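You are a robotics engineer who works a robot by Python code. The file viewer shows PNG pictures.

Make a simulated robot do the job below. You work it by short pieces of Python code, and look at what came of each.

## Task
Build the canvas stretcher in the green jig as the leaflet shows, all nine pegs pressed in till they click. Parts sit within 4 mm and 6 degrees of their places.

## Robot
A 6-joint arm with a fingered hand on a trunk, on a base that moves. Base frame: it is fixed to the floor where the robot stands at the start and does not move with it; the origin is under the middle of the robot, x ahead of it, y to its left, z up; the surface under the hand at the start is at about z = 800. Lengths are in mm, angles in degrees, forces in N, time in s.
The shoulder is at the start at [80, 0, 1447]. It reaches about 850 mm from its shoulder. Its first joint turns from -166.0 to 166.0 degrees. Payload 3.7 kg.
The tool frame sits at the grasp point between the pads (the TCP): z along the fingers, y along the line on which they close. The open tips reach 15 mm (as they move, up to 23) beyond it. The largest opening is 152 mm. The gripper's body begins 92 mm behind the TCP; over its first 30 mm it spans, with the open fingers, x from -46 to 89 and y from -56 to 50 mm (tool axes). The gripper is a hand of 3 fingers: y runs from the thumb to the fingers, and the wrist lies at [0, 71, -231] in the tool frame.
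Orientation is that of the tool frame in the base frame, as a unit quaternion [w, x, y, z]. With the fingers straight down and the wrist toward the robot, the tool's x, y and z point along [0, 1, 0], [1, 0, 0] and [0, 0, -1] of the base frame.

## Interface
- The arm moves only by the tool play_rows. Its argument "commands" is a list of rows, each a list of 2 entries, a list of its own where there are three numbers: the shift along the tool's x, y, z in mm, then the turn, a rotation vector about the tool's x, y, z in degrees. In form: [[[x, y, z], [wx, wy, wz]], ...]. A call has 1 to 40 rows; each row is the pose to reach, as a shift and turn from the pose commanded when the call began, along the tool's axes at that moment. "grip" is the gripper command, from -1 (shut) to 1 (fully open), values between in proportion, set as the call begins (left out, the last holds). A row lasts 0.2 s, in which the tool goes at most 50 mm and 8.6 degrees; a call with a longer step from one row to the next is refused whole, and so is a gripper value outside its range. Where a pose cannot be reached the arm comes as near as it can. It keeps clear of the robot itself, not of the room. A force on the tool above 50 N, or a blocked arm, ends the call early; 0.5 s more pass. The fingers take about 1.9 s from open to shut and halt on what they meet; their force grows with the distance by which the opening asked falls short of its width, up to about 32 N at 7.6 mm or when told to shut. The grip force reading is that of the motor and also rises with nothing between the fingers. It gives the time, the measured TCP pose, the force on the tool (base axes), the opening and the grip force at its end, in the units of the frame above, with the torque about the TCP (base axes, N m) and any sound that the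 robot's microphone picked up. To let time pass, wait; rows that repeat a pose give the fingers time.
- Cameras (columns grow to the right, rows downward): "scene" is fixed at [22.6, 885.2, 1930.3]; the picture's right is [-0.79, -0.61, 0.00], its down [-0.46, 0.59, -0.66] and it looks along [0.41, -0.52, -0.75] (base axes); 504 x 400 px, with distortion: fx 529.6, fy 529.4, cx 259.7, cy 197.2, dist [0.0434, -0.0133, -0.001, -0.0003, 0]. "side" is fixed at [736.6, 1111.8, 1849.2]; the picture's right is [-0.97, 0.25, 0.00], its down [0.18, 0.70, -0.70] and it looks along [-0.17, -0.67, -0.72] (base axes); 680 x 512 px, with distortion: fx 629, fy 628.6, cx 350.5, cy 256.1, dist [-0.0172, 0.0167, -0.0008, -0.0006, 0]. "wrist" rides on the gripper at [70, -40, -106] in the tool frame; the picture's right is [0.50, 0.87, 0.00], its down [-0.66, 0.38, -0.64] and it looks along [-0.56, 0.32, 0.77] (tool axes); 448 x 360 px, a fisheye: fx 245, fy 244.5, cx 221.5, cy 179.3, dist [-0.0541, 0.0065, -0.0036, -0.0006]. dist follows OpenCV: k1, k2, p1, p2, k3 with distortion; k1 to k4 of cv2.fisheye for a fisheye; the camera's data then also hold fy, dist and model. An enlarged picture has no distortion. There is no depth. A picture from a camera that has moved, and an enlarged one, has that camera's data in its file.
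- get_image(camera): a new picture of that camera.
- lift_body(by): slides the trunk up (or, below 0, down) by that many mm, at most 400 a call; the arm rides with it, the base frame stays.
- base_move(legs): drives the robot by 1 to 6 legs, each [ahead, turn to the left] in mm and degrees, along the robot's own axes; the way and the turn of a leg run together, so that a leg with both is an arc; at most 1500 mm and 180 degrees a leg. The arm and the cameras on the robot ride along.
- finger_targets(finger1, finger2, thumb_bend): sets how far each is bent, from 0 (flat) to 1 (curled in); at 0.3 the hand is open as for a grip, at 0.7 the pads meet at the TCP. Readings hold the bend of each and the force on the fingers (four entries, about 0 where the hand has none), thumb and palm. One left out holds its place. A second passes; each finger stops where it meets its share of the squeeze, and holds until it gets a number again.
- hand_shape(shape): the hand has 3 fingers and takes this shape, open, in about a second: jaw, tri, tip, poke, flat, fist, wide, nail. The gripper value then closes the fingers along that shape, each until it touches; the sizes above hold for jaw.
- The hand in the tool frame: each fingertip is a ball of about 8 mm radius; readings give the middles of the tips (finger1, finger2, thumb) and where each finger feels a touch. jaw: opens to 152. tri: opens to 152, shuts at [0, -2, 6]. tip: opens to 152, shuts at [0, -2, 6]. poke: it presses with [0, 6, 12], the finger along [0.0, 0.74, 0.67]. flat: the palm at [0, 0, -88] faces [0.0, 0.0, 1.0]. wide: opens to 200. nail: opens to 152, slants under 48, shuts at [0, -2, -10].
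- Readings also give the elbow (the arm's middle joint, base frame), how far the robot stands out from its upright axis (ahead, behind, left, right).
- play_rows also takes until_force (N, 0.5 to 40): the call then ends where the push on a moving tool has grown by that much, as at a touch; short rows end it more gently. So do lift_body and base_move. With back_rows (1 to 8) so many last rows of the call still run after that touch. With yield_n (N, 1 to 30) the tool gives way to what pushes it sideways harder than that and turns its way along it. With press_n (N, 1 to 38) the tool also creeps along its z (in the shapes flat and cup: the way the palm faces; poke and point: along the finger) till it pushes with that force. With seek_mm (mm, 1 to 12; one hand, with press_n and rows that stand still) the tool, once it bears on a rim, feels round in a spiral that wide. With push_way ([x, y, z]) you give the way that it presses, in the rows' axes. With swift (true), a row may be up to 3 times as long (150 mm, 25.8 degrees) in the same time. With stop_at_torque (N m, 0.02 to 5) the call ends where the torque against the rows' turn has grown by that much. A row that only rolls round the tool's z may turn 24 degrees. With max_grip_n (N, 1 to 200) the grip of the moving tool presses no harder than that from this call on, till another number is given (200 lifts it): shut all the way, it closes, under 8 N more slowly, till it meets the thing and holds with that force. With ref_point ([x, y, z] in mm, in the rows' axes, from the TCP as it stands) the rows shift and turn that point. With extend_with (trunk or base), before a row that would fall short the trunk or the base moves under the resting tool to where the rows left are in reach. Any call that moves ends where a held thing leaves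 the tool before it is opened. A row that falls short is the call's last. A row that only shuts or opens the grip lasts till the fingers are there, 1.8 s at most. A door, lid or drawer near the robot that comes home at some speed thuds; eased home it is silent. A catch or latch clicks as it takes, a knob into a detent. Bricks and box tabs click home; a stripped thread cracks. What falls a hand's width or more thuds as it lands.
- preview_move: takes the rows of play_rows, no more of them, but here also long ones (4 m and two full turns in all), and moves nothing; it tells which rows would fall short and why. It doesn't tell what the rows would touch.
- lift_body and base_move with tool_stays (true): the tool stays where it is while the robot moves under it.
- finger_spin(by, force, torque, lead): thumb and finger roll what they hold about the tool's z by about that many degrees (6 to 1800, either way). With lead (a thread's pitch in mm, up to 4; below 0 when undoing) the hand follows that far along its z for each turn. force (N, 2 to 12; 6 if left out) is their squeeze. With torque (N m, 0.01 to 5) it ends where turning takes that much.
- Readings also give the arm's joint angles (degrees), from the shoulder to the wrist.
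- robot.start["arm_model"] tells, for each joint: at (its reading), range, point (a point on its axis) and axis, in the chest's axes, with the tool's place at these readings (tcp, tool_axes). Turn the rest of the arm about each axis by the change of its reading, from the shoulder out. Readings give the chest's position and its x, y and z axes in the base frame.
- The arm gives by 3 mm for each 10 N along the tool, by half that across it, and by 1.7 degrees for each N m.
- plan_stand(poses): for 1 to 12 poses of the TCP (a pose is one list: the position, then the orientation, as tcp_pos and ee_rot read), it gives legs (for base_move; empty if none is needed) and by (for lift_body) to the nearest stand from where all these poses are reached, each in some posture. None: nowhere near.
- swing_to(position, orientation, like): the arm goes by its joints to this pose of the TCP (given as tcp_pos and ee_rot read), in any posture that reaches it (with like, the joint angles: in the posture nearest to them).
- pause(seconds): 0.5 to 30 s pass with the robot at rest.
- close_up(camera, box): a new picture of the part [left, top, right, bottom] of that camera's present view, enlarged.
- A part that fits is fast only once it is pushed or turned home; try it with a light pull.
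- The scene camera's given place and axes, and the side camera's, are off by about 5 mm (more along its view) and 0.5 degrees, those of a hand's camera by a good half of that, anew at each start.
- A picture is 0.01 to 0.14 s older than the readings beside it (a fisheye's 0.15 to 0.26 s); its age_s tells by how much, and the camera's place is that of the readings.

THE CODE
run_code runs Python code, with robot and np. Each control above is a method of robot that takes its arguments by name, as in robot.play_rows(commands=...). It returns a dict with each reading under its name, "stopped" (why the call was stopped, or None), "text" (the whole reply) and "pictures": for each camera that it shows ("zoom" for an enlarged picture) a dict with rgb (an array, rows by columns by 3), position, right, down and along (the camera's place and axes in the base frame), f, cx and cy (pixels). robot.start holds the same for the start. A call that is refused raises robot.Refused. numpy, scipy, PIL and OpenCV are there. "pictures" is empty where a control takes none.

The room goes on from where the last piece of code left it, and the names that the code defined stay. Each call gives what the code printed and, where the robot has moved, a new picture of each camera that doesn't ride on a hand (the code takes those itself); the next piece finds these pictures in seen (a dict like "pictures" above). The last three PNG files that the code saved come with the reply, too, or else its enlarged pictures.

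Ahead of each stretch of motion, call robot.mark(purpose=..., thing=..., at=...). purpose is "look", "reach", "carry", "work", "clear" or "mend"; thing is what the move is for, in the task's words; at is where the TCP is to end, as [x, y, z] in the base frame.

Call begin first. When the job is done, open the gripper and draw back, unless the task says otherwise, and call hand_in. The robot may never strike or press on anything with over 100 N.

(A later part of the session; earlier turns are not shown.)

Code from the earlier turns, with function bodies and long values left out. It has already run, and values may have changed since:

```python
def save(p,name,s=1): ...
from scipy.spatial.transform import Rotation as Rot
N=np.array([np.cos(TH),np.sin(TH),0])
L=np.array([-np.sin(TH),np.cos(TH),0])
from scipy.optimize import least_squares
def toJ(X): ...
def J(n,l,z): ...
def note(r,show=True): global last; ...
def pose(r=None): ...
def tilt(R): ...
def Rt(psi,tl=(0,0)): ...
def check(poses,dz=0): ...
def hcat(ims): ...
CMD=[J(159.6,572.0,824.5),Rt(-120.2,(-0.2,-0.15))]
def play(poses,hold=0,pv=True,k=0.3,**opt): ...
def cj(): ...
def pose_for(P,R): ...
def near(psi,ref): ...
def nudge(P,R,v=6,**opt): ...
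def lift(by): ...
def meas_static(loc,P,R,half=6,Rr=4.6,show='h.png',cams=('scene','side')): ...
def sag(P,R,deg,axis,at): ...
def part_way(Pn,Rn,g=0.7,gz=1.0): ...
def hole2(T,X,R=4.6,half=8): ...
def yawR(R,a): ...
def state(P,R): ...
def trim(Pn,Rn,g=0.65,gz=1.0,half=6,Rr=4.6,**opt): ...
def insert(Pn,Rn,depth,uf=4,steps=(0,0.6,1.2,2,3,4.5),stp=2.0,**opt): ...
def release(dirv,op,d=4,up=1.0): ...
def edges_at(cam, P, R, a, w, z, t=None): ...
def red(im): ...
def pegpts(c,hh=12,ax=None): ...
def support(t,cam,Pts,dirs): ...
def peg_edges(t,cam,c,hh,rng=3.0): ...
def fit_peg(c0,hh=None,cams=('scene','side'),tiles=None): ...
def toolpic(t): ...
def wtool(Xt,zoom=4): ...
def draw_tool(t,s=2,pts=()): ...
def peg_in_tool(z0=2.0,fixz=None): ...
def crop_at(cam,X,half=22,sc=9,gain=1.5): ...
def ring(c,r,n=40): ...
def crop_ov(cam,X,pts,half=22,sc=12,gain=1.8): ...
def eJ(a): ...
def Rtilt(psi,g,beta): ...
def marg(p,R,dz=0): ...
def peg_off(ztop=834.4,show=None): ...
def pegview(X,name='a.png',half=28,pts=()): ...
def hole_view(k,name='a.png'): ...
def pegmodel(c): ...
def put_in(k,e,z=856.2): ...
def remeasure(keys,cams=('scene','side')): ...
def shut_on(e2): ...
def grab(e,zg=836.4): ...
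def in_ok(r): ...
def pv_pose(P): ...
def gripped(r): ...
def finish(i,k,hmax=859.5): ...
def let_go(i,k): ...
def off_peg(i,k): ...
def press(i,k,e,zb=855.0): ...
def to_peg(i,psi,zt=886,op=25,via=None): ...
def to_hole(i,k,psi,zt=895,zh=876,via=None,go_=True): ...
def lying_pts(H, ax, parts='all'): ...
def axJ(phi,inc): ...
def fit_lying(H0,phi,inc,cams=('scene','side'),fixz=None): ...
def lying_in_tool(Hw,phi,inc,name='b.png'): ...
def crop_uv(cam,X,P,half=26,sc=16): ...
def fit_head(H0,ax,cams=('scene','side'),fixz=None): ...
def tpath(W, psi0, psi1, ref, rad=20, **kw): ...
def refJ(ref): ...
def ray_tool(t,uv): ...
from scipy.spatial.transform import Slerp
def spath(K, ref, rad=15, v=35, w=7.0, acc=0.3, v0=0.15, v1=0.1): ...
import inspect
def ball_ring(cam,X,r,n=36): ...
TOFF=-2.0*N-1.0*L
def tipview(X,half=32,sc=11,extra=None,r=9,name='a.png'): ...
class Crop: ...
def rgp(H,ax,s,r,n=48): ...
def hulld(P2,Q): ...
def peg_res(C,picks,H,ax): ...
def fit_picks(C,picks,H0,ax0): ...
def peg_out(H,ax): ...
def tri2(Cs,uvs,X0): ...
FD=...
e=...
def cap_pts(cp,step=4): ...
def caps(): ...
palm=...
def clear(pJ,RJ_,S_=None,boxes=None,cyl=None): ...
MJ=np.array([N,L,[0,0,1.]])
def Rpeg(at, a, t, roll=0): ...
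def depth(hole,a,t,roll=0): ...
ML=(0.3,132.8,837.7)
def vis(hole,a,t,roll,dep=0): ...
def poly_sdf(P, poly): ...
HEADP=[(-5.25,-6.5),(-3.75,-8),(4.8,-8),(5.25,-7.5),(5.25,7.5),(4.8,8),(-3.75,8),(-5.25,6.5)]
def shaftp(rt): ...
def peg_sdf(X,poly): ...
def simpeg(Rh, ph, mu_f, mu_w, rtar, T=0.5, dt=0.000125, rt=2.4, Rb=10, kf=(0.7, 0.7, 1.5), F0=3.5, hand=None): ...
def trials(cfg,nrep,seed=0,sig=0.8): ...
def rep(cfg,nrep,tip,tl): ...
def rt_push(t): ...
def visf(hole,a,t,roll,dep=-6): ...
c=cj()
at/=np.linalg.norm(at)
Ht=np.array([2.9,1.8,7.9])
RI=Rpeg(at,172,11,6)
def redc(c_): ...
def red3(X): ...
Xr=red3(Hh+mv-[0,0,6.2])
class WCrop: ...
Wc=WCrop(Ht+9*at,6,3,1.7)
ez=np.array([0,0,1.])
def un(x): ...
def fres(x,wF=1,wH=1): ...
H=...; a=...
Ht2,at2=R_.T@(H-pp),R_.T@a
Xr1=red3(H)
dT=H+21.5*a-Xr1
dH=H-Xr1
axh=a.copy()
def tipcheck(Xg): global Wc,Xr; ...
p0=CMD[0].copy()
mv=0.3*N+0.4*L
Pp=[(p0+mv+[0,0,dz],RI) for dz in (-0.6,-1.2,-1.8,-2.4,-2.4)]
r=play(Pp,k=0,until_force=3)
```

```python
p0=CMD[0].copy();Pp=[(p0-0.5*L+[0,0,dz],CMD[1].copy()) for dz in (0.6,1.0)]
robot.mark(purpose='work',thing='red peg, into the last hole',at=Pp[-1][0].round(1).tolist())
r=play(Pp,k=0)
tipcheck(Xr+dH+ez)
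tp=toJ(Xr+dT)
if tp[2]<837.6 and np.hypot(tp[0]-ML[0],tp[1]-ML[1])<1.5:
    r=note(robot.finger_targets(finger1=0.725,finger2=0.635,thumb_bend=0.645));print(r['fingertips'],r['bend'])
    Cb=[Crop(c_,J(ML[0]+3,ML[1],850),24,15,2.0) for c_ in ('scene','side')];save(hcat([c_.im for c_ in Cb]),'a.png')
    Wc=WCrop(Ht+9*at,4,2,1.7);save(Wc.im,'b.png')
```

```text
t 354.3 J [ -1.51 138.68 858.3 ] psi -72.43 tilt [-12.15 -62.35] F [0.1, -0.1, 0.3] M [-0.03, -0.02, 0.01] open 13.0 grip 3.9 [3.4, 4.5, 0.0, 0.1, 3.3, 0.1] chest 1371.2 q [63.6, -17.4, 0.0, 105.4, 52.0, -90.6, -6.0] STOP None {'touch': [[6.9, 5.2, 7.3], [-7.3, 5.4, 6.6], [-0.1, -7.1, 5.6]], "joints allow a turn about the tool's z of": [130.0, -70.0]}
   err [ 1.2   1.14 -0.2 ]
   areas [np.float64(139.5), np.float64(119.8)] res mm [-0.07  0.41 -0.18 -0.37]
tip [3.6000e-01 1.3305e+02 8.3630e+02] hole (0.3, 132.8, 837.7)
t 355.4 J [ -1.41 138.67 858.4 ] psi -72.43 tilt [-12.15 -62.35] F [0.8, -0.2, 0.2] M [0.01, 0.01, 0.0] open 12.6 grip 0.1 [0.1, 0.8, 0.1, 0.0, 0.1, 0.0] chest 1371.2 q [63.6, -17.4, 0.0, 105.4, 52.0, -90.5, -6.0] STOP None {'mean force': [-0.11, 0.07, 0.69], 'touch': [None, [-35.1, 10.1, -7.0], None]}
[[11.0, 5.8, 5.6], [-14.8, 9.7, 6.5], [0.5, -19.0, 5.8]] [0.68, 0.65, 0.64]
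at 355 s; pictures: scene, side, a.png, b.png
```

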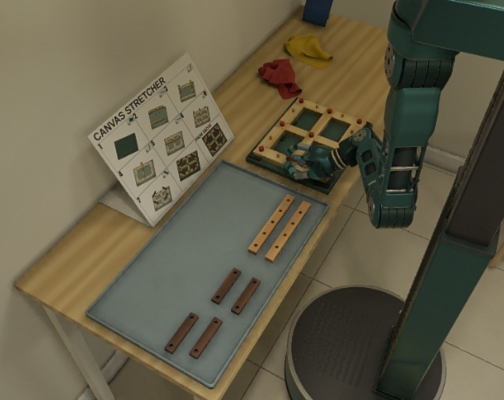

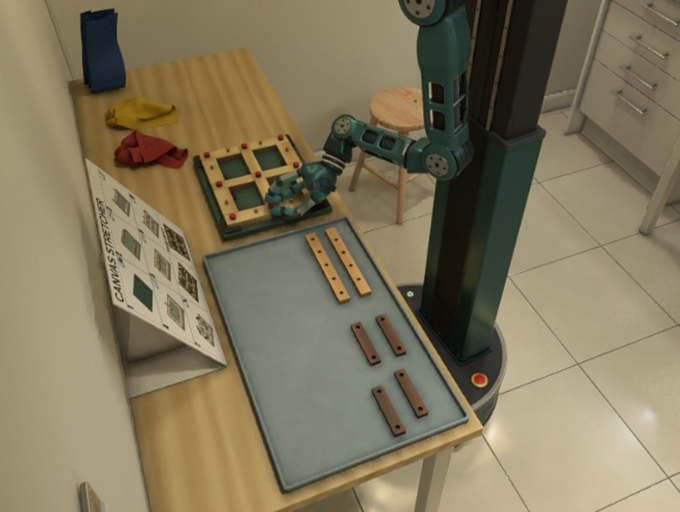

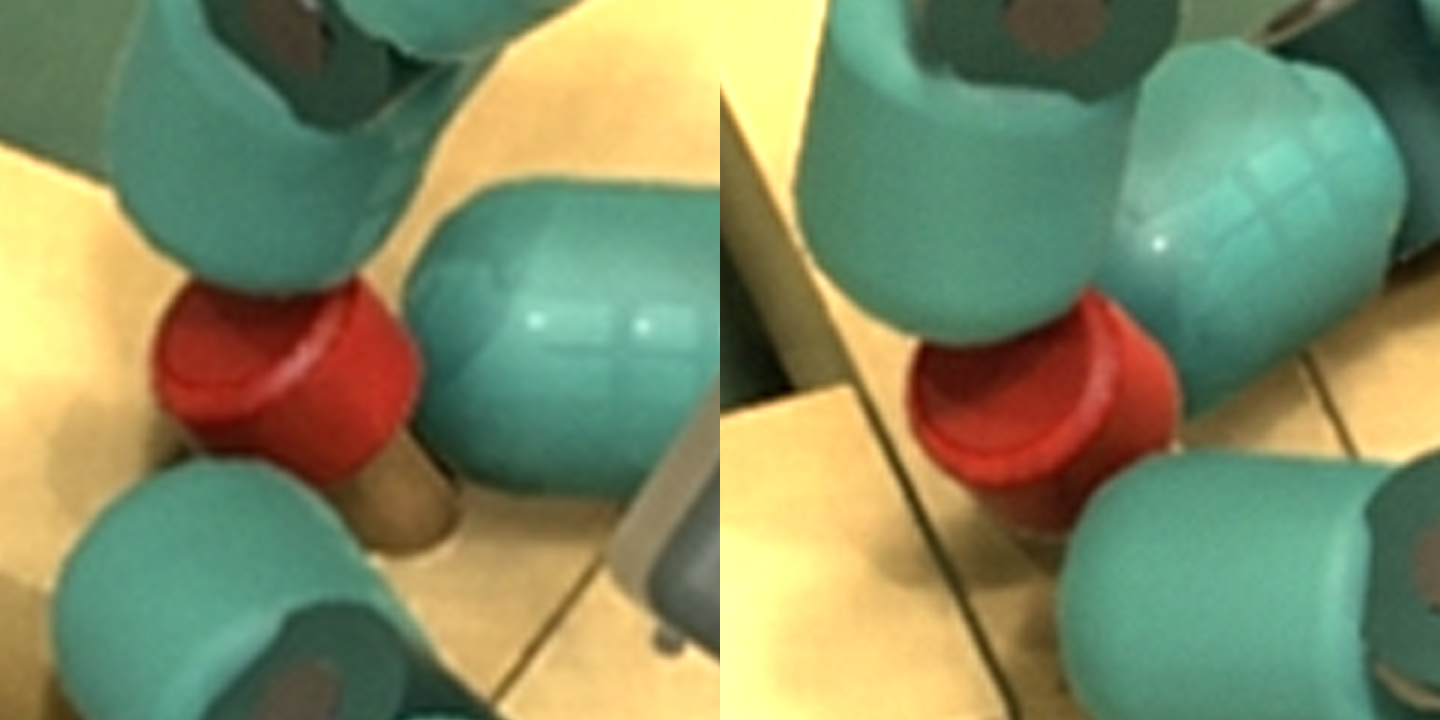

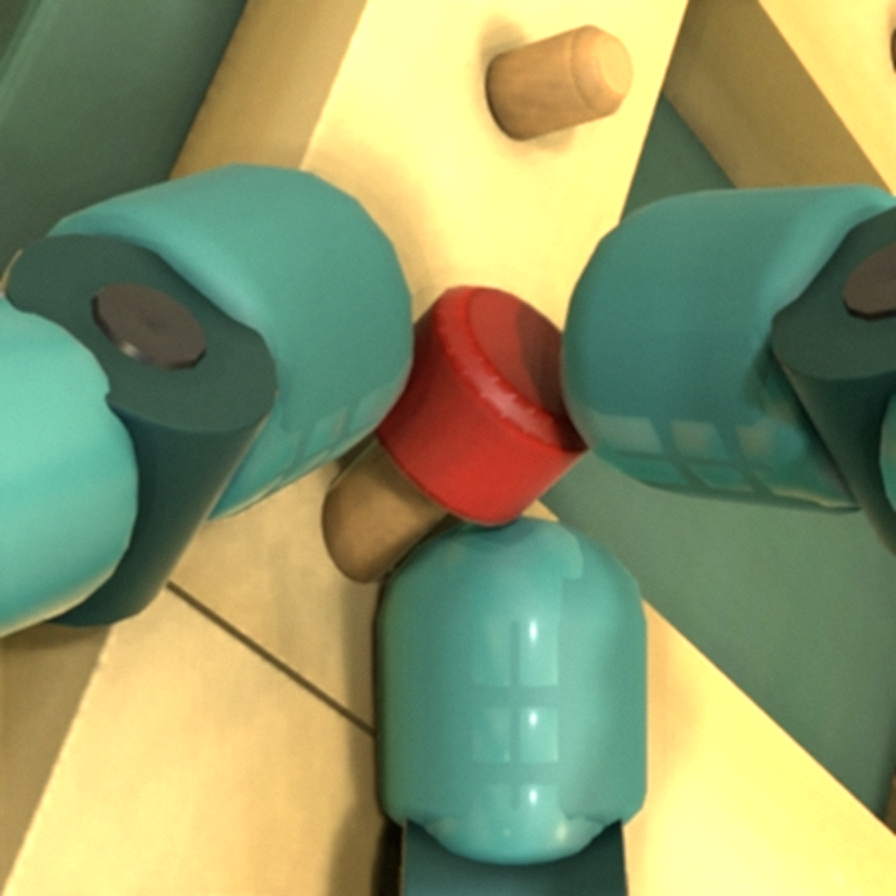

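```python
pkF=[dict(head=[(152,360),(165,315),(188,282),(160,410),(195,445),(362,275),(395,315),(418,355),(420,395),(400,430),(365,468),(330,487)],shaft=[(415,432),(440,465),(340,510)]),
     dict(head=[(187,390),(197,350),(195,430),(222,470),(265,512),(310,533),(375,287),(415,320),(448,360),(462,405),(455,440)])]
pkW=dict(head=[(412,328),(435,298),(465,286),(510,295),(560,332),(585,453),(550,486),(520,515),(490,526),(455,515),(410,480),(378,435)],shaft=[(345,468),(375,440),(440,522)])
p,R_=pose();H0=J(9,135,854);a0=axJ(-165,60)
def un(x):
    a=a0+x[3]*N/20+x[4]*L/20;return H0+x[:3],a/np.linalg.norm(a),p+TOFF+x[5:8]
pkH=[(323,510),(327,545),(345,572),(365,582),(385,572)]
def fres(x,wF=1,wH=1):
    H,a,pp=un(x)
    return np.r_[wF*peg_res(Cb,pkF,H,a),1.5*peg_res([Wc],[pkW],R_.T@(H-pp),R_.T@a),1.5*wH*hulld(Wc.px((rgp(J(*ML),ez,0,4.6,60)-pp)@R_),pkH)/Wc.sc,x[5:8]*0.1,x[:5]*0.003]
s=least_squares(fres,np.zeros(8),loss='soft_l1',f_scale=0.3);H,a,pp=un(s.x)
print(toJ(H).round(2),'tip',toJ(H+21.5*a).round(2),'axis',(MJ@a).round(3),'tilt',np.degrees(np.arccos(-a[2])),'hand off',(MJ@s.x[5:8]).round(2));print(s.fun.round(1))
save(hcat([c_.ov(np.vstack([peg_out(H,a),rgp(J(*ML),ez,0,4.6,24)])) for c_ in Cb]),'a.png')
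save(Wc.ov(np.vstack([peg_out(R_.T@(H-pp),R_.T@a),(rgp(J(*ML),ez,0,4.6,60)-pp)@R_])),'b.png')
T=np.array(last['fingertips']);T2=T+3*T*[1,1,0]/np.linalg.norm(T[:,:2],axis=1)[:,None]
a1=np.cross(a,ez);a1/=np.linalg.norm(a1);Rp_=np.c_[a1,np.cross(a,a1),a]
print(toJ(pp+T2@R_.T).round(1),peg_sdf((pp+T2@R_.T-H)@Rp_,HEADP)[0]-10)
```

```text
[  7.08 136.75 851.01] tip [ -2.37 130.89 832.61] axis [-0.44  -0.272 -0.856] tilt 31.139120209645686 hand off [-0.12  0.38 -0.92]
[-0.1  0.1  0.1  0.3 -0.1 -0.2 -0.1 -0.1  0.3  0.1  0.1 -0.   0.2  0.1
 -1.   0.1  0.  -0.1 -0.   0.2  0.  -0.1  0.  -0.1  0.1  0.  -0.4 -0.
  0.1  0.   0.  -0.1 -0.1 -0.1  0.4  0.2 -0.2 -0.3  0.4  0.1  0.  -0.1
  0.   0.   0.2 -0.1 -0.   0.  -0.1 -0.   0.  -0.   0.  -0. ]
[[  8.2 136.  868.8]
 [ -5.6 119.9 845.8]
 [  0.9 157.1 845.9]] [0.50947076 2.70533019 3.84942409]
at 355 s; pictures: a.png, b.png
```

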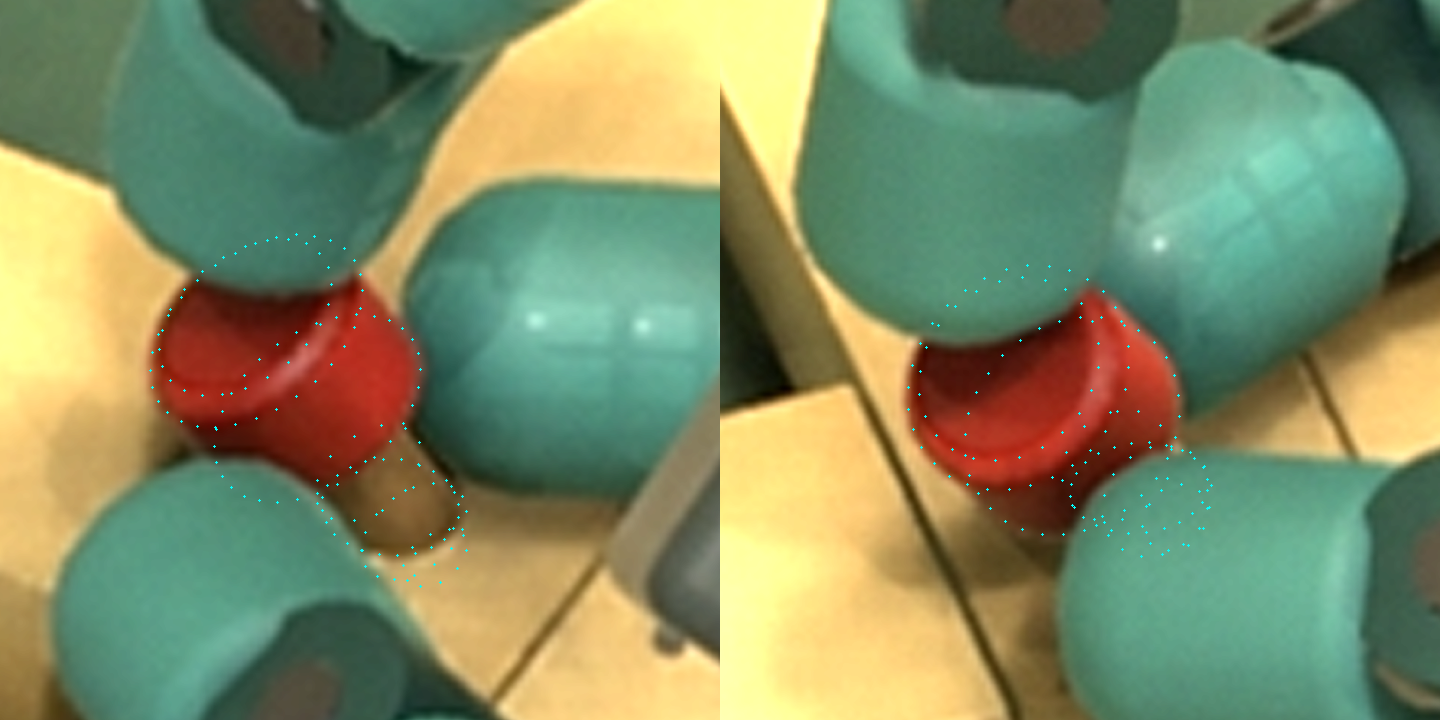

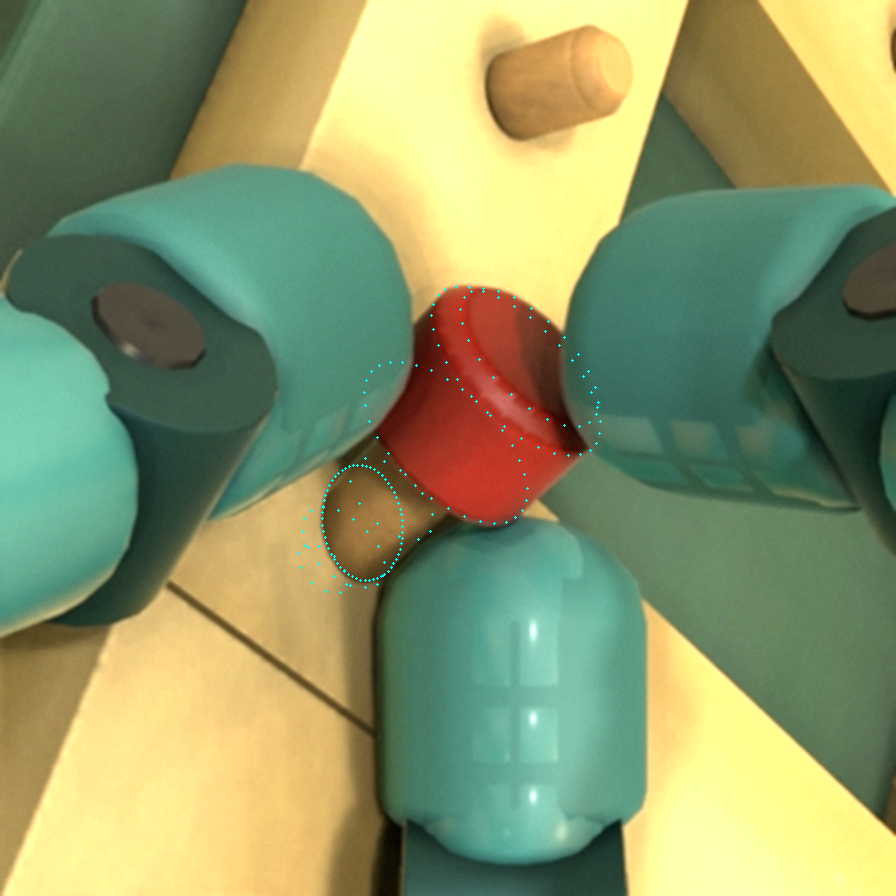

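```python
Hl,al,Rl=H.copy(),a.copy(),Rp_.copy()
CMD[0],CMD[1]=pose()[0]*0.5+CMD[0]*0.5,CMD[1]
ref=[0,0,6];s0=refJ(ref);print(s0,toJ(pp+R_@ref))
RU=Rt(-88);sl=Slerp([0,1],Rot.from_matrix([CMD[1],RU]));hx,hy=ML[0]+2,ML[1]+1
K=[(s0,CMD[1]),((s0[0]-0.5,s0[1]-0.5,s0[2]+7),sl(0.05).as_matrix()),((6,136.5,861),sl(0.5).as_matrix()),((hx+2.5,hy+1.5,856),RU),((hx+1.5,hy+1,851),RU)]
Pp=spath(K,ref,rad=5,v=20,w=6.5);print(len(Pp),check(Pp))
def caps_r(r):
    out=[]
    for k_,d in FD.items():
        P_=lambda r_,z:d*r_+np.array([0,0,z]);th=k_=='th';e=r-14.2
        D_=P_(26.5+e*0.85,-12.5) if th else P_(29.5+e*0.85,-8.5);Q_=P_(49+e*0.5,-39) if th else P_(46+e*0.5,-38.5)
        out+= [(P_(17+e,5.5),D_*0.75+0.25*P_(17+e,5.5),10.3),(D_,Q_,9.3),(Q_,P_(45 if th else 39,-88),10.5)]
    return out
def handS(r): return np.vstack([cap_pts(caps_r(r),3),palm,[[70,-40,-112,18]]])
for i,(p_,Rr_) in enumerate(Pp):
    o=[]
    for rr in (18,24):
        S_=handS(rr);X=p_+TOFF+S_[:,:3]@Rr_.T;o+=[round(float((peg_sdf((X-Hl)@Rl,HEADP)[0]-S_[:,3]).min()),1),round(clear(toJ(p_+TOFF),MJ@Rr_,S_)[0],1)]
    print(toJ(p_+Rr_@ref).round(1),tilt(Rr_).round(0),o)
print(pv_pose(Pp))
```

```text
[  3.20775898 137.07442288 855.77464849] [  1.73622268 137.01943874 854.8066989 ]
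13 [23.1, 21.3, 18.5, 14.9, 10.8, 6.6, 2.4, -1.5, -4.9, -7.8, -9.6, -10.4, -10.5]
[  3.  136.8 859.1] [-12. -61.] [1.2, np.float64(1.7), 6.6, np.float64(-1.0)]
[  3.2 136.7 861.1] [-12. -57.] [1.1, np.float64(3.9), 6.4, np.float64(1.2)]
[  3.6 136.6 861.9] [-11. -51.] [1.2, np.float64(5.2), 6.5, np.float64(2.6)]
[  4.3 136.5 861.9] [-11. -45.] [1.3, np.float64(5.9), 6.6, np.float64(3.4)]
[  4.9 136.5 861.5] [-10. -39.] [1.4, np.float64(6.2), 6.8, np.float64(4.0)]
[  5.3 136.4 860.9] [ -9. -33.] [1.5, np.float64(6.5), 6.9, np.float64(4.6)]
[  5.5 136.3 860.2] [ -8. -27.] [1.5, np.float64(6.9), 7.0, np.float64(5.2)]
[  5.5 136.1 859.4] [ -6. -21.] [1.4, np.float64(7.2), 7.0, np.float64(5.9)]
[  5.4 135.9 858.5] [ -5. -15.] [1.3, np.float64(7.5), 6.9, np.float64(6.5)]
[  5.1 135.6 857.3] [-3. -9.] [1.1, np.float64(7.6), 6.7, np.float64(7.0)]
[  4.8 135.4 855.7] [-1. -4.] [0.5, np.float64(7.1), 6.2, np.float64(6.8)]
[  4.4 135.1 853.7] [-0. -1.] [-0.2, np.float64(5.9), 5.5, np.float64(5.8)]
[  3.8 134.8 851. ] [0. 0.] [-0.3, np.float64(3.5), 5.4, np.float64(3.5)]
(False, 'would fall short: row 9, 10, 11, 12, 13 (row 9: joint 5 at its end (1 is at the shoulder); short by 1.0 mm and 7.0 degrees; the last pose is in reach with the trunk moved by 100.0 mm; with extend_with the robot looks for a place from which the rows are in reach)\nfingertips at the last pose, as now bent (base frame): [[640.0, -54.0, 851.0], [615.0, -61.0, 851.0], [624.0, -31.0, 851.0]]')
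at 355 s; pictures: scene, side
```

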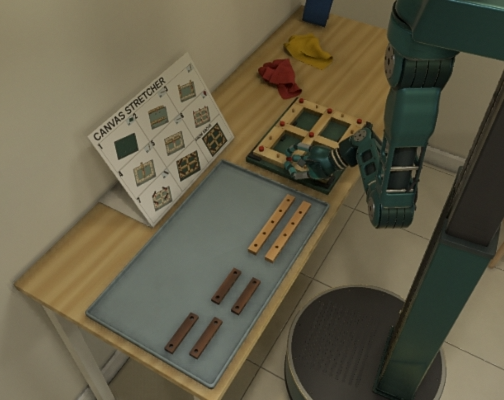

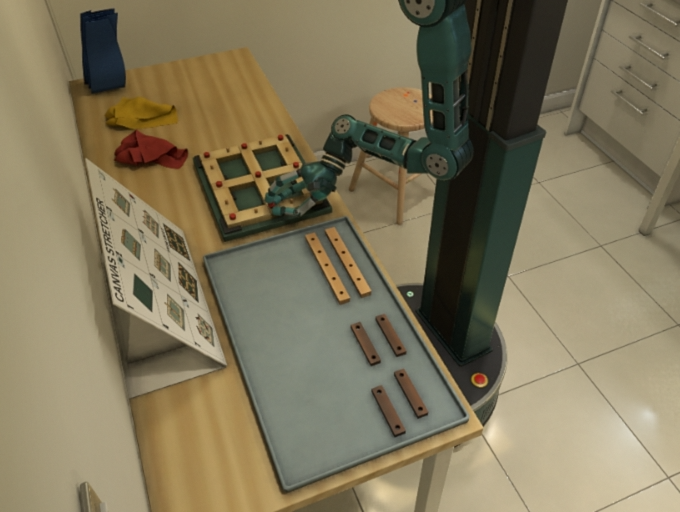

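```python
def try_up(psi,v=True):
    RU=Rt(psi);sl=Slerp([0,1],Rot.from_matrix([CMD[1],RU]))
    K=[(s0,CMD[1]),((s0[0],s0[1]-0.3,s0[2]+8),sl(0.04).as_matrix()),((6.5,136.5,862),sl(0.5).as_matrix()),((hx+3.5,hy+2,857),RU),((hx+2,hy+1.2,851),RU)]
    Pp=spath(K,ref,rad=5,v=20,w=7.0);o=[]
    for p_,Rr_ in Pp:
        S_=handS(24.5);X=p_+TOFF+S_[:,:3]@Rr_.T;o.append([(peg_sdf((X-Hl)@Rl,HEADP)[0]-S_[:,3]).min(),clear(toJ(p_+TOFF),MJ@Rr_,S_)[0]])
    print(psi,len(Pp),check(Pp),'\n',np.array(o).T.round(1).tolist());return Pp,RU
for psi in (-105,-112,-120,-130): try_up(psi)
Pp,RU=try_up(-120);print(pv_pose(Pp))
```

```text
-105 13 [23.3, 22.4, 20.7, 18.2, 15.2, 11.9, 8.6, 5.4, 2.6, 0.3, -1.2, -1.8, -1.6] 
 [[6.9, 6.6, 6.7, 6.9, 7.1, 7.2, 7.3, 7.3, 7.2, 6.9, 6.3, 5.5, 4.7], [-0.2, 1.8, 2.9, 3.4, 3.9, 4.5, 5.1, 5.9, 6.8, 7.5, 7.6, 6.6, 3.5]]
-112 14 [23.5, 23.0, 22.0, 20.4, 18.2, 15.7, 13.0, 10.2, 7.7, 5.4, 3.6, 2.5, 2.0, 2.3] 
 [[6.9, 6.6, 6.6, 6.8, 7.0, 7.2, 7.3, 7.3, 7.3, 7.1, 6.7, 6.0, 5.1, 4.1], [-0.5, 1.5, 2.5, 3.0, 3.3, 3.8, 4.4, 5.1, 5.9, 6.7, 7.1, 6.9, 6.1, 3.5]]
-120 14 [23.7, 23.5, 23.0, 22.0, 20.5, 18.5, 16.3, 14.0, 11.7, 9.7, 8.0, 7.0, 6.6, 6.8] 
 [[6.9, 6.6, 6.6, 6.8, 7.0, 7.2, 7.3, 7.4, 7.3, 7.1, 6.6, 5.8, 4.8, 3.6], [-0.5, 1.4, 2.3, 2.7, 2.9, 3.3, 3.9, 4.2, 4.4, 5.3, 6.0, 6.3, 5.7, 3.3]]
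-130 15 [23.9, 24.1, 24.4, 24.4, 23.9, 22.9, 21.5, 19.9, 18.1, 16.4, 14.8, 13.5, 12.7, 12.4, 12.6] 
 [[6.9, 6.5, 6.5, 6.7, 6.9, 7.2, 7.4, 7.5, 7.6, 7.4, 7.1, 6.5, 5.6, 4.5, 3.1], [-0.7, 1.1, 1.9, 2.2, 2.3, 2.6, 2.2, 2.1, 2.3, 3.5, 5.0, 6.4, 7.2, 6.4, 3.5]]
-120 14 [23.7, 23.5, 23.0, 22.0, 20.5, 18.5, 16.3, 14.0, 11.7, 9.7, 8.0, 7.0, 6.6, 6.8] 
 [[6.9, 6.6, 6.6, 6.8, 7.0, 7.2, 7.3, 7.4, 7.3, 7.1, 6.6, 5.8, 4.8, 3.6], [-0.5, 1.4, 2.3, 2.7, 2.9, 3.3, 3.9, 4.2, 4.4, 5.3, 6.0, 6.3, 5.7, 3.3]]
(True, 'every row is in reach\nfingertips at the last pose, as now bent (base frame): [[636.0, -59.0, 851.0], [611.0, -52.0, 851.0], [635.0, -32.0, 851.0]]')
at 355 s; pictures: scene, side
```

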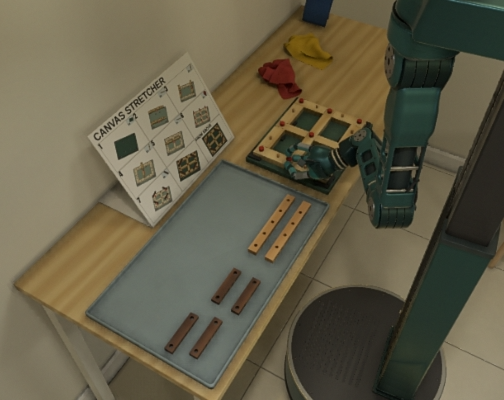

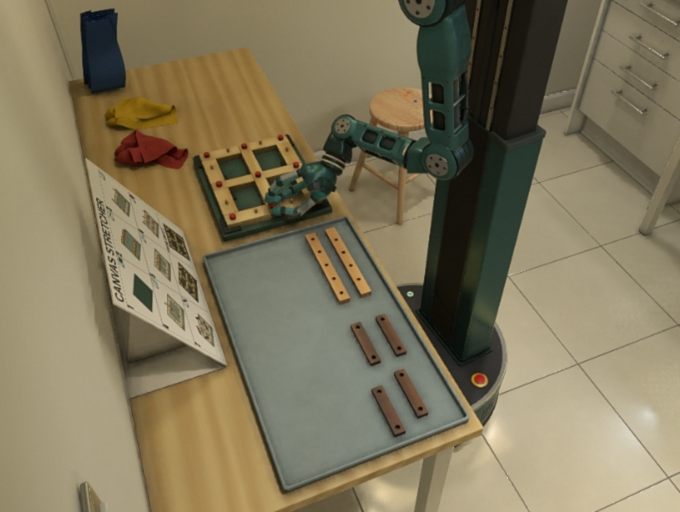

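```python
RU=Rt(-120);sl=Slerp([0,1],Rot.from_matrix([CMD[1],RU]))
K=[(s0,CMD[1]),((s0[0],s0[1]-0.3,s0[2]+14),sl(0.03).as_matrix()),((6.5,136.5,873),sl(0.5).as_matrix()),((hx+3.5,hy+2,868),RU),((hx+2,hy+1.2,851),RU)]
Pp=spath(K,ref,rad=6,v=20,w=6.5);o=[]
for p_,Rr_ in Pp:
    S_=handS(27);X=p_+TOFF+S_[:,:3]@Rr_.T;o.append([toJ(p_+Rr_@ref)[2],(peg_sdf((X-Hl)@Rl,HEADP)[0]-S_[:,3]).min(),clear(toJ(p_+TOFF),MJ@Rr_,S_)[0]])
print(len(Pp),check(Pp),np.array(o).T.round(1).tolist())
assert np.array(o)[1:,1:].min()>2
robot.mark(purpose='reach',thing='red peg leaning in the last hole',at=Pp[-1][0].round(1).tolist())
r=play(Pp,grip=-0.5)
print(r['fingertips'],r['shape'])
Cb=[Crop(c_,J(ML[0]+3,ML[1],850),36,10,1.8) for c_ in ('scene','side')];save(hcat([c_.ov(peg_out(Hl,al)) for c_ in Cb]),'a.png')
Wc=WCrop([0,0,8],3,2,1.5);p,R_=pose();save(Wc.ov((np.vstack([peg_out(Hl,al),rgp(J(*ML),ez,0,4.6,40)])-p-TOFF)@R_),'b.png')
```

```text
16 [23.5, 22.7, 22.3, 21.4, 20.1, 18.4, 16.4, 14.3, 12.1, 10.0, 8.2, 6.6, 5.5, 5.0, 6.1, 6.8] [[861.4, 867.4, 869.6, 870.8, 871.5, 871.9, 872.0, 871.9, 871.6, 871.1, 870.4, 869.3, 867.6, 864.6, 855.6, 851.0], [9.0, 8.8, 9.7, 10.8, 11.8, 12.7, 13.3, 14.0, 14.6, 14.8, 14.7, 14.3, 13.3, 11.4, 7.2, 6.1], [-0.3, 5.6, 7.7, 9.2, 10.3, 11.1, 10.7, 10.8, 11.1, 11.5, 11.7, 11.8, 11.7, 10.6, 4.6, 1.4]]
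Traceback (most recent call last):
  File "code214", line 7, in <module>
    assert np.array(o)[1:,1:].min()>2
           ^^^^^^^^^^^^^^^^^^^^^^^^^^
AssertionError
at 355 s; pictures: none, as the robot has not moved
```

```python
K[-1]=((hx+2,hy+1.2,852.5),RU)
Pp=spath(K,ref,rad=6,v=20,w=6.5)
print(clear(toJ(Pp[-1][0]+TOFF),MJ@RU,handS(26.5)))
robot.mark(purpose='reach',thing='red peg leaning in the last hole',at=Pp[-1][0].round(1).tolist())
r=play(Pp,grip=-0.515)
print(r['fingertips'],r['shape'])
Cb=[Crop(c_,J(ML[0]+3,ML[1],850),36,10,1.8) for c_ in ('scene','side')];save(hcat([c_.ov(peg_out(Hl,al)) for c_ in Cb]),'a.png')
Wc=WCrop([0,0,8],3,2,1.5);p,R_=pose();save(Wc.ov((np.vstack([peg_out(Hl,al),rgp(J(*ML),ez,0,4.6,40)])-p-TOFF)@R_),'b.png')
```

```text
(np.float64(2.72119755738907), np.int64(24), np.int64(36))
t 359.0 J [  6.15 136.41 858.  ] psi -120.01 tilt [ 0.36 -0.  ] F [-0.2, -0.2, 0.2] M [-0.03, -0.02, -0.02] open 38.3 grip 0.1 [0.0, 0.1, 0.0, 0.0, 0.0, 0.0] chest 1371.2 q [42.5, 8.0, 0.0, 100.6, 42.5, -108.2, 97.8] STOP None {"joints allow a turn about the tool's z of": [70.0, -10.0]}
   err [ 1.85  1.41 -0.5 ]
[[22.5, 13.3, 6.1], [-24.5, 14.3, 6.2], [-0.3, -27.1, 6.2]] jaw
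at 359 s; pictures: scene, side, a.png, b.png
```

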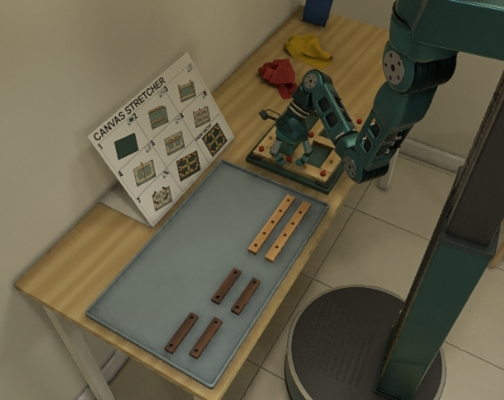

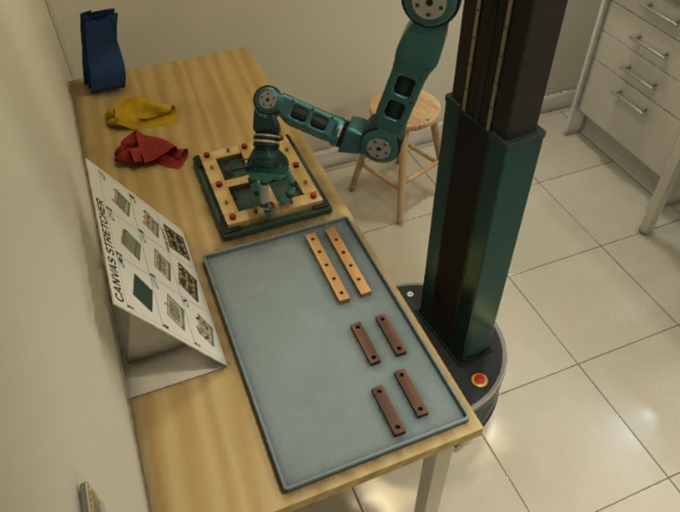

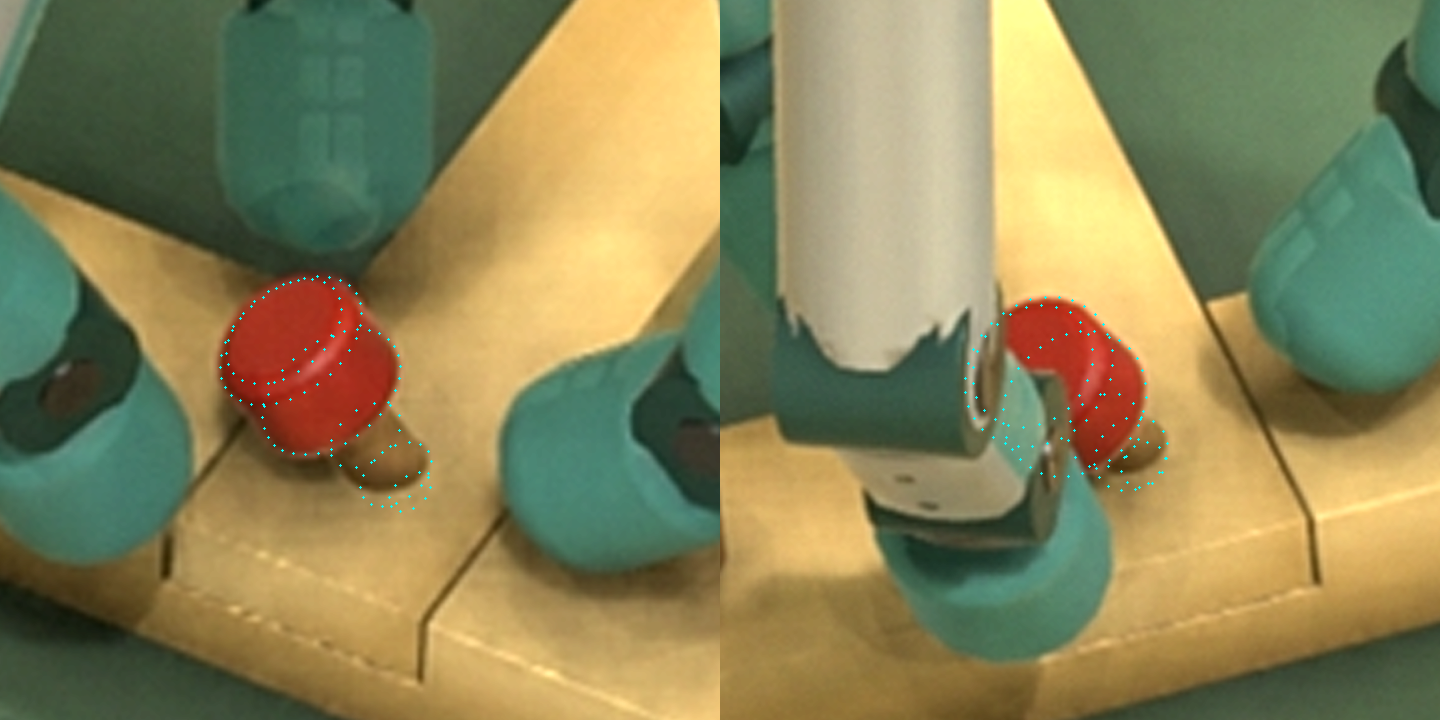

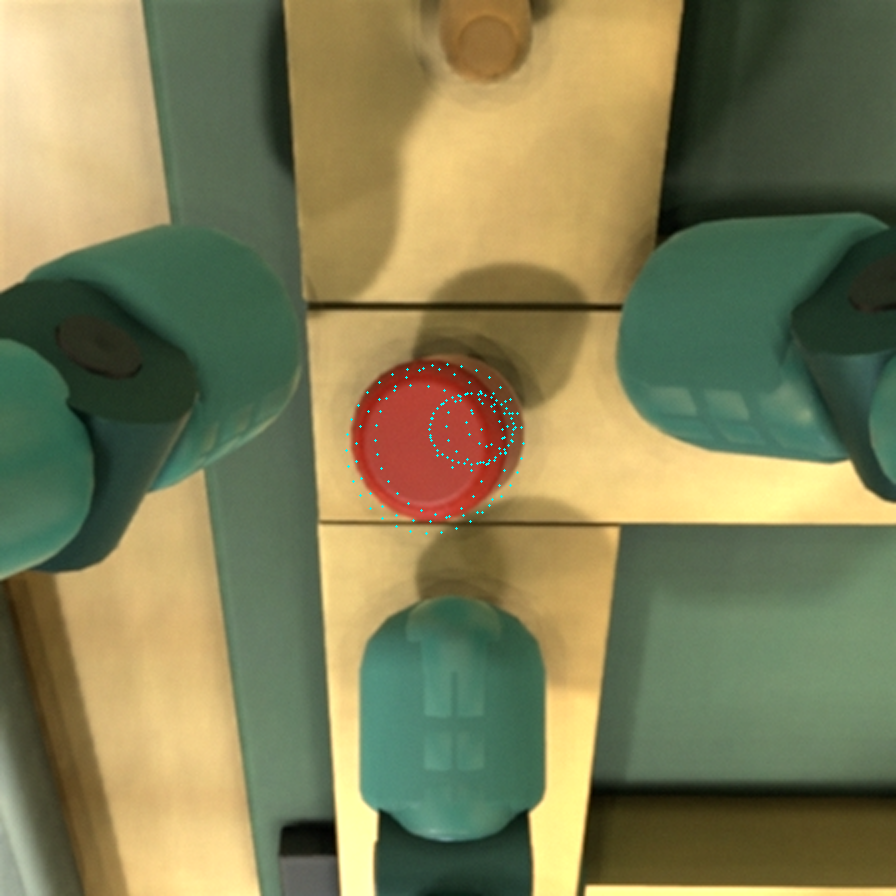

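```python
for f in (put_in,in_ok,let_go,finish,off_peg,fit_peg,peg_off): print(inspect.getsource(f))
c=cj();print(c)
e=np.array([-2.7,-1.9]);Pp=[(J(c[0]+e[0]*f,c[1]+e[1]*f,857.8),RU) for f in (0.2,0.5,0.8,1,1,1,1)]
robot.mark(purpose='work',thing='red peg leaning in the last hole',at=Pp[-1][0].round(1).tolist())
r=play(Pp,grip=-0.77,max_grip_n=3.5,k=0)
print(r['fingertips'],r.get('touch'))
Cb=[Crop(c_,J(ML[0],ML[1],850),30,12,1.8) for c_ in ('scene','side')];save(hcat([c_.ov(peg_out(J(ML[0],ML[1],852),-ez)) for c_ in Cb]),'a.png')
Wc=WCrop([0,0,8],4,2,1.5);save(Wc.im,'b.png')
```

```text
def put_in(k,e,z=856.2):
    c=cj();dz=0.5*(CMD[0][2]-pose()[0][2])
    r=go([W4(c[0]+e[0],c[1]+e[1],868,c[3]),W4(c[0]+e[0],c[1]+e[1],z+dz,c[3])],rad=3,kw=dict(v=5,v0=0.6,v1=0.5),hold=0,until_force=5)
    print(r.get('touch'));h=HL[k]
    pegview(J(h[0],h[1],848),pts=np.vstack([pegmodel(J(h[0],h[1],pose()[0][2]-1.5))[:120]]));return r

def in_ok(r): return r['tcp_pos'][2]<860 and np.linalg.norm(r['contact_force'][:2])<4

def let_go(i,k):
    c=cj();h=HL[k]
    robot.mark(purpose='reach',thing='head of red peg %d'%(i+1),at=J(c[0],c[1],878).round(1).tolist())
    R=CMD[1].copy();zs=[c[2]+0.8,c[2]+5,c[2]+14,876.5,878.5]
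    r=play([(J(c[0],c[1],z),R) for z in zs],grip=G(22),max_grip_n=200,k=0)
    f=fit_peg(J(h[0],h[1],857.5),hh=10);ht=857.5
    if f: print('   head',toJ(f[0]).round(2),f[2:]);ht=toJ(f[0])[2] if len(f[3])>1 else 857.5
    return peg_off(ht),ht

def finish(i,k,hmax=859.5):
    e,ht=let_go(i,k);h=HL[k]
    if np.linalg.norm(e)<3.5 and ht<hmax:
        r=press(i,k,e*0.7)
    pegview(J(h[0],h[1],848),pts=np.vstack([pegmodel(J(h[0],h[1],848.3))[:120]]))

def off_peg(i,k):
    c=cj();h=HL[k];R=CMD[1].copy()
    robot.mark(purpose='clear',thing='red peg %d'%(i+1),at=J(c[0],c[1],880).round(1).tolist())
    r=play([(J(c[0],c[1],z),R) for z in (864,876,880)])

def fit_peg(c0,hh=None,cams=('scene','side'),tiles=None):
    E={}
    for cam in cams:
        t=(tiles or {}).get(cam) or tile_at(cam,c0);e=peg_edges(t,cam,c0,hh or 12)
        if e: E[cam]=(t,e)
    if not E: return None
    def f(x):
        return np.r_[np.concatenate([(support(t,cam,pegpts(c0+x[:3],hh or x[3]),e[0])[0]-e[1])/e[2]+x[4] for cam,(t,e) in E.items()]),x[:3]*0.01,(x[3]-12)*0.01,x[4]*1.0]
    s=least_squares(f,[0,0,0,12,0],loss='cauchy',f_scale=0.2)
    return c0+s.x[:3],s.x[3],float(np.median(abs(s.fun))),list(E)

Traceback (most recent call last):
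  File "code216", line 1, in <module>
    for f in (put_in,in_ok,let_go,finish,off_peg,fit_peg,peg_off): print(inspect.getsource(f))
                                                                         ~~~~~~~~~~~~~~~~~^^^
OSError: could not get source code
at 359 s; pictures: none, as the robot has not moved
```

```python
c=cj();print(c)
e=np.array([-2.7,-1.9]);Pp=[(J(c[0]+e[0]*f,c[1]+e[1]*f,857.8),RU) for f in (0.2,0.5,0.8,1,1,1,1)]
robot.mark(purpose='work',thing='red peg leaning in the last hole',at=Pp[-1][0].round(1).tolist())
r=play(Pp,grip=-0.77,max_grip_n=3.5,k=0)
print(r['fingertips'],r.get('touch'))
Cb=[Crop(c_,J(ML[0],ML[1],850),30,12,1.8) for c_ in ('scene','side')];save(hcat([c_.ov(peg_out(J(ML[0],ML[1],852),-ez)) for c_ in Cb]),'a.png')
Wc=WCrop([0,0,8],4,2,1.5);save(Wc.im,'b.png')
```

```text
[   4.85447235  135.42336484  858.35       -120.00152068]
t 360.5 J [  3.33 132.06 857.9 ] psi -120.01 tilt [0.25 0.03] F [-0.6, 0.4, 0.0] M [0.01, -0.04, -0.01] open 18.0 grip 3.3 [2.6, 0.0, 0.1, 0.1, 2.6, 0.0] chest 1371.2 q [43.2, 7.7, 0.0, 101.0, 42.6, -108.7, 97.3] STOP None {'mean force': [0.17, 0.01, -0.18], 'touch': [[10.0, 2.9, 5.2], None, [1.6, -10.0, 6.1]], "joints allow a turn about the tool's z of": [70.0, -10.0]}
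   err [ 1.17 -1.47  0.1 ]
[[14.0, 8.0, 5.8], [-11.8, 7.4, 4.2], [-0.4, -16.3, 6.3]] [[10.0, 2.9, 5.2], None, [1.6, -10.0, 6.1]]
at 361 s; pictures: scene, side, a.png, b.png
```

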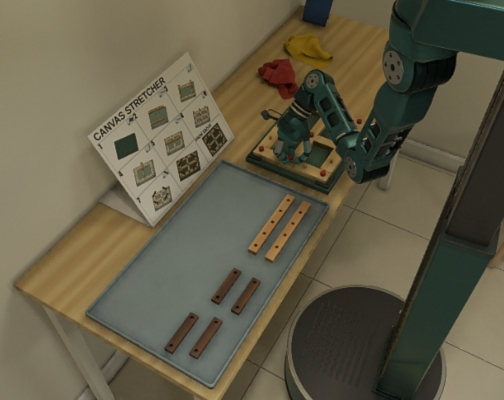

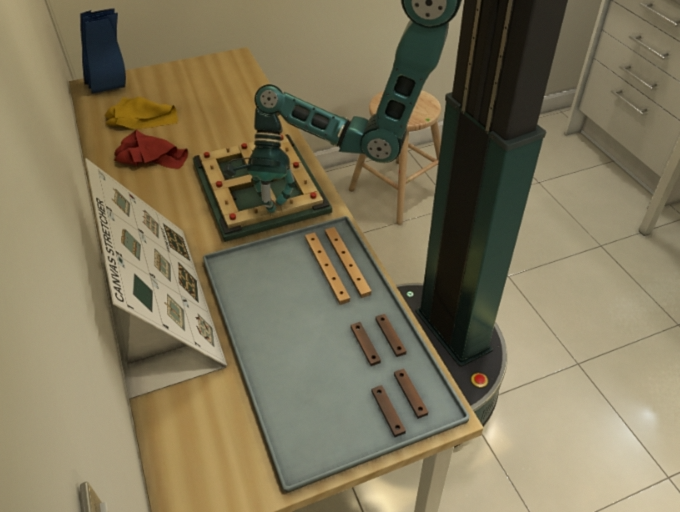

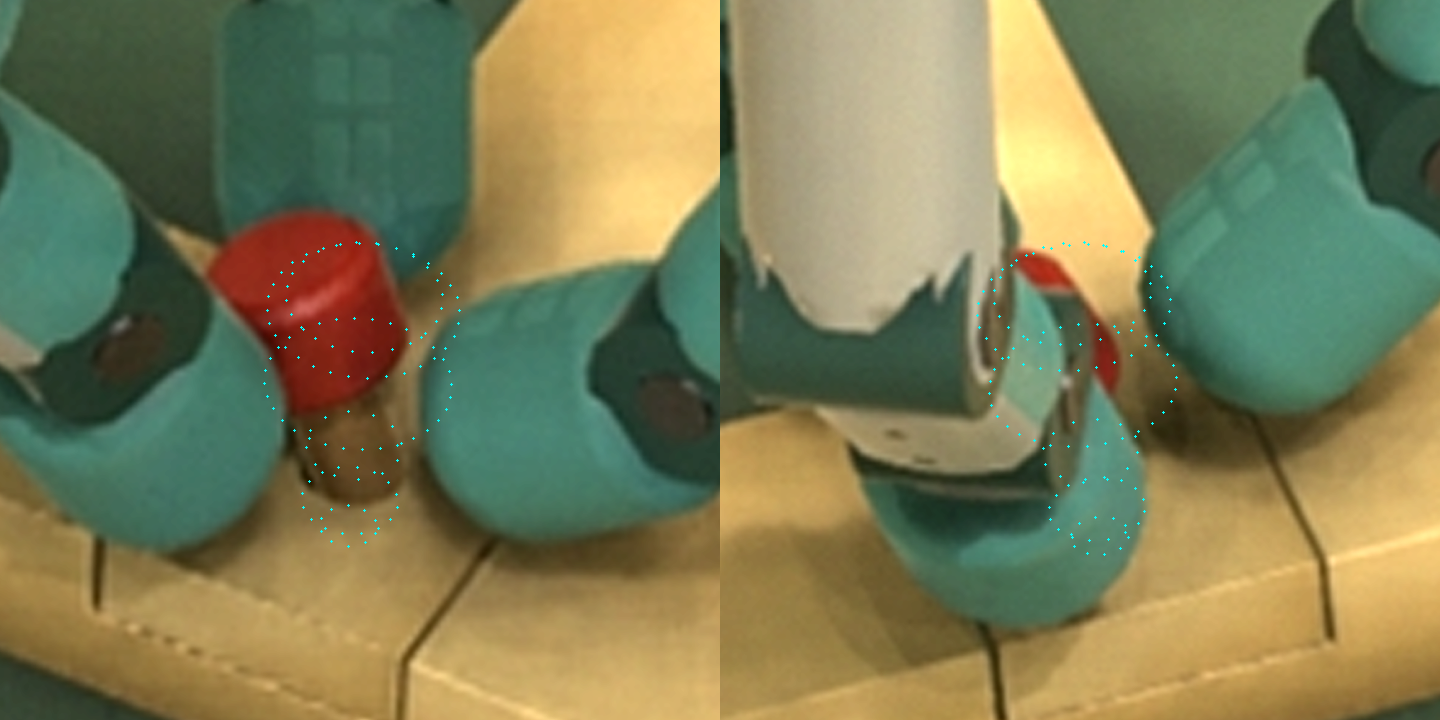

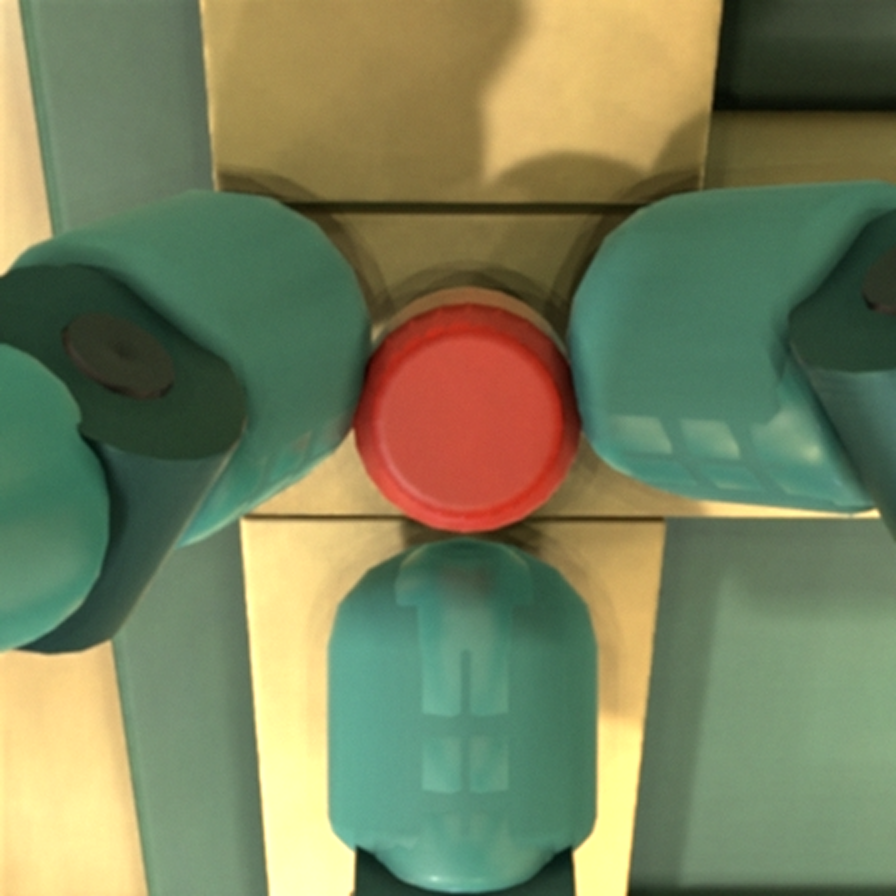

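```python
pkF=[dict(head=[(207,272),(235,237),(275,215),(320,210),(360,222),(382,250),(397,300),(407,335),(395,365),(360,392),(325,408),(295,414)],shaft=[(387,400),(398,450),(300,455)]),
     dict(head=[(300,250),(330,255),(355,290),(385,335),(400,365),(395,392)])]
pkW=dict(head=[(410,302),(440,290),(475,286),(510,296),(540,318),(360,450),(385,495),(425,523),(470,532),(520,518),(555,490),(578,445)])
p,R_=pose();H0=J(5,132.8,853);a0=axJ(180,70)
def un(x):
    a=a0+x[3]*N/20+x[4]*L/20;return H0+x[:3],a/np.linalg.norm(a),p+TOFF+x[5:8]
def fres(x):
    H,a,pp=un(x)
    return np.r_[peg_res(Cb,pkF,H,a),1.5*peg_res([Wc],[pkW],R_.T@(H-pp),R_.T@a),x[5:8]*0.2,x[:5]*0.003]
s=least_squares(fres,np.zeros(8),loss='soft_l1',f_scale=0.3);H,a,pp=un(s.x)
print(toJ(H).round(2),'tip',toJ(H+21.5*a).round(2),'axis',(MJ@a).round(3),'tilt',np.degrees(np.arccos(-a[2])),'hand',toJ(pp).round(2));print(s.fun.round(1))
save(hcat([c_.ov(np.vstack([peg_out(H,a),rgp(J(*ML),ez,0,4.6,24)])) for c_ in Cb]),'a.png')
```

```text
[  6.36 131.93 852.03] tip [ -1.35 131.96 831.95] axis [-0.358  0.001 -0.934] tilt 21.003964948004114 hand [  1.61 132.79 859.8 ]
[-0.1  0.1  0.3  0.2  0.1 -0.  -0.2 -0.1  0.1 -0.1  0.   0.1  0.4 -0.1
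 -0.  -0.1  0.2 -0.2 -0.3  0.4  0.6  0.  -0.   0.1 -0.  -0.2 -0.3 -0.1
 -0.   0.1 -0.  -0.  -0.1  0.   0.4  0.4  0.  -0.  -0.  -0.   0. ]
at 361 s; pictures: a.png
```

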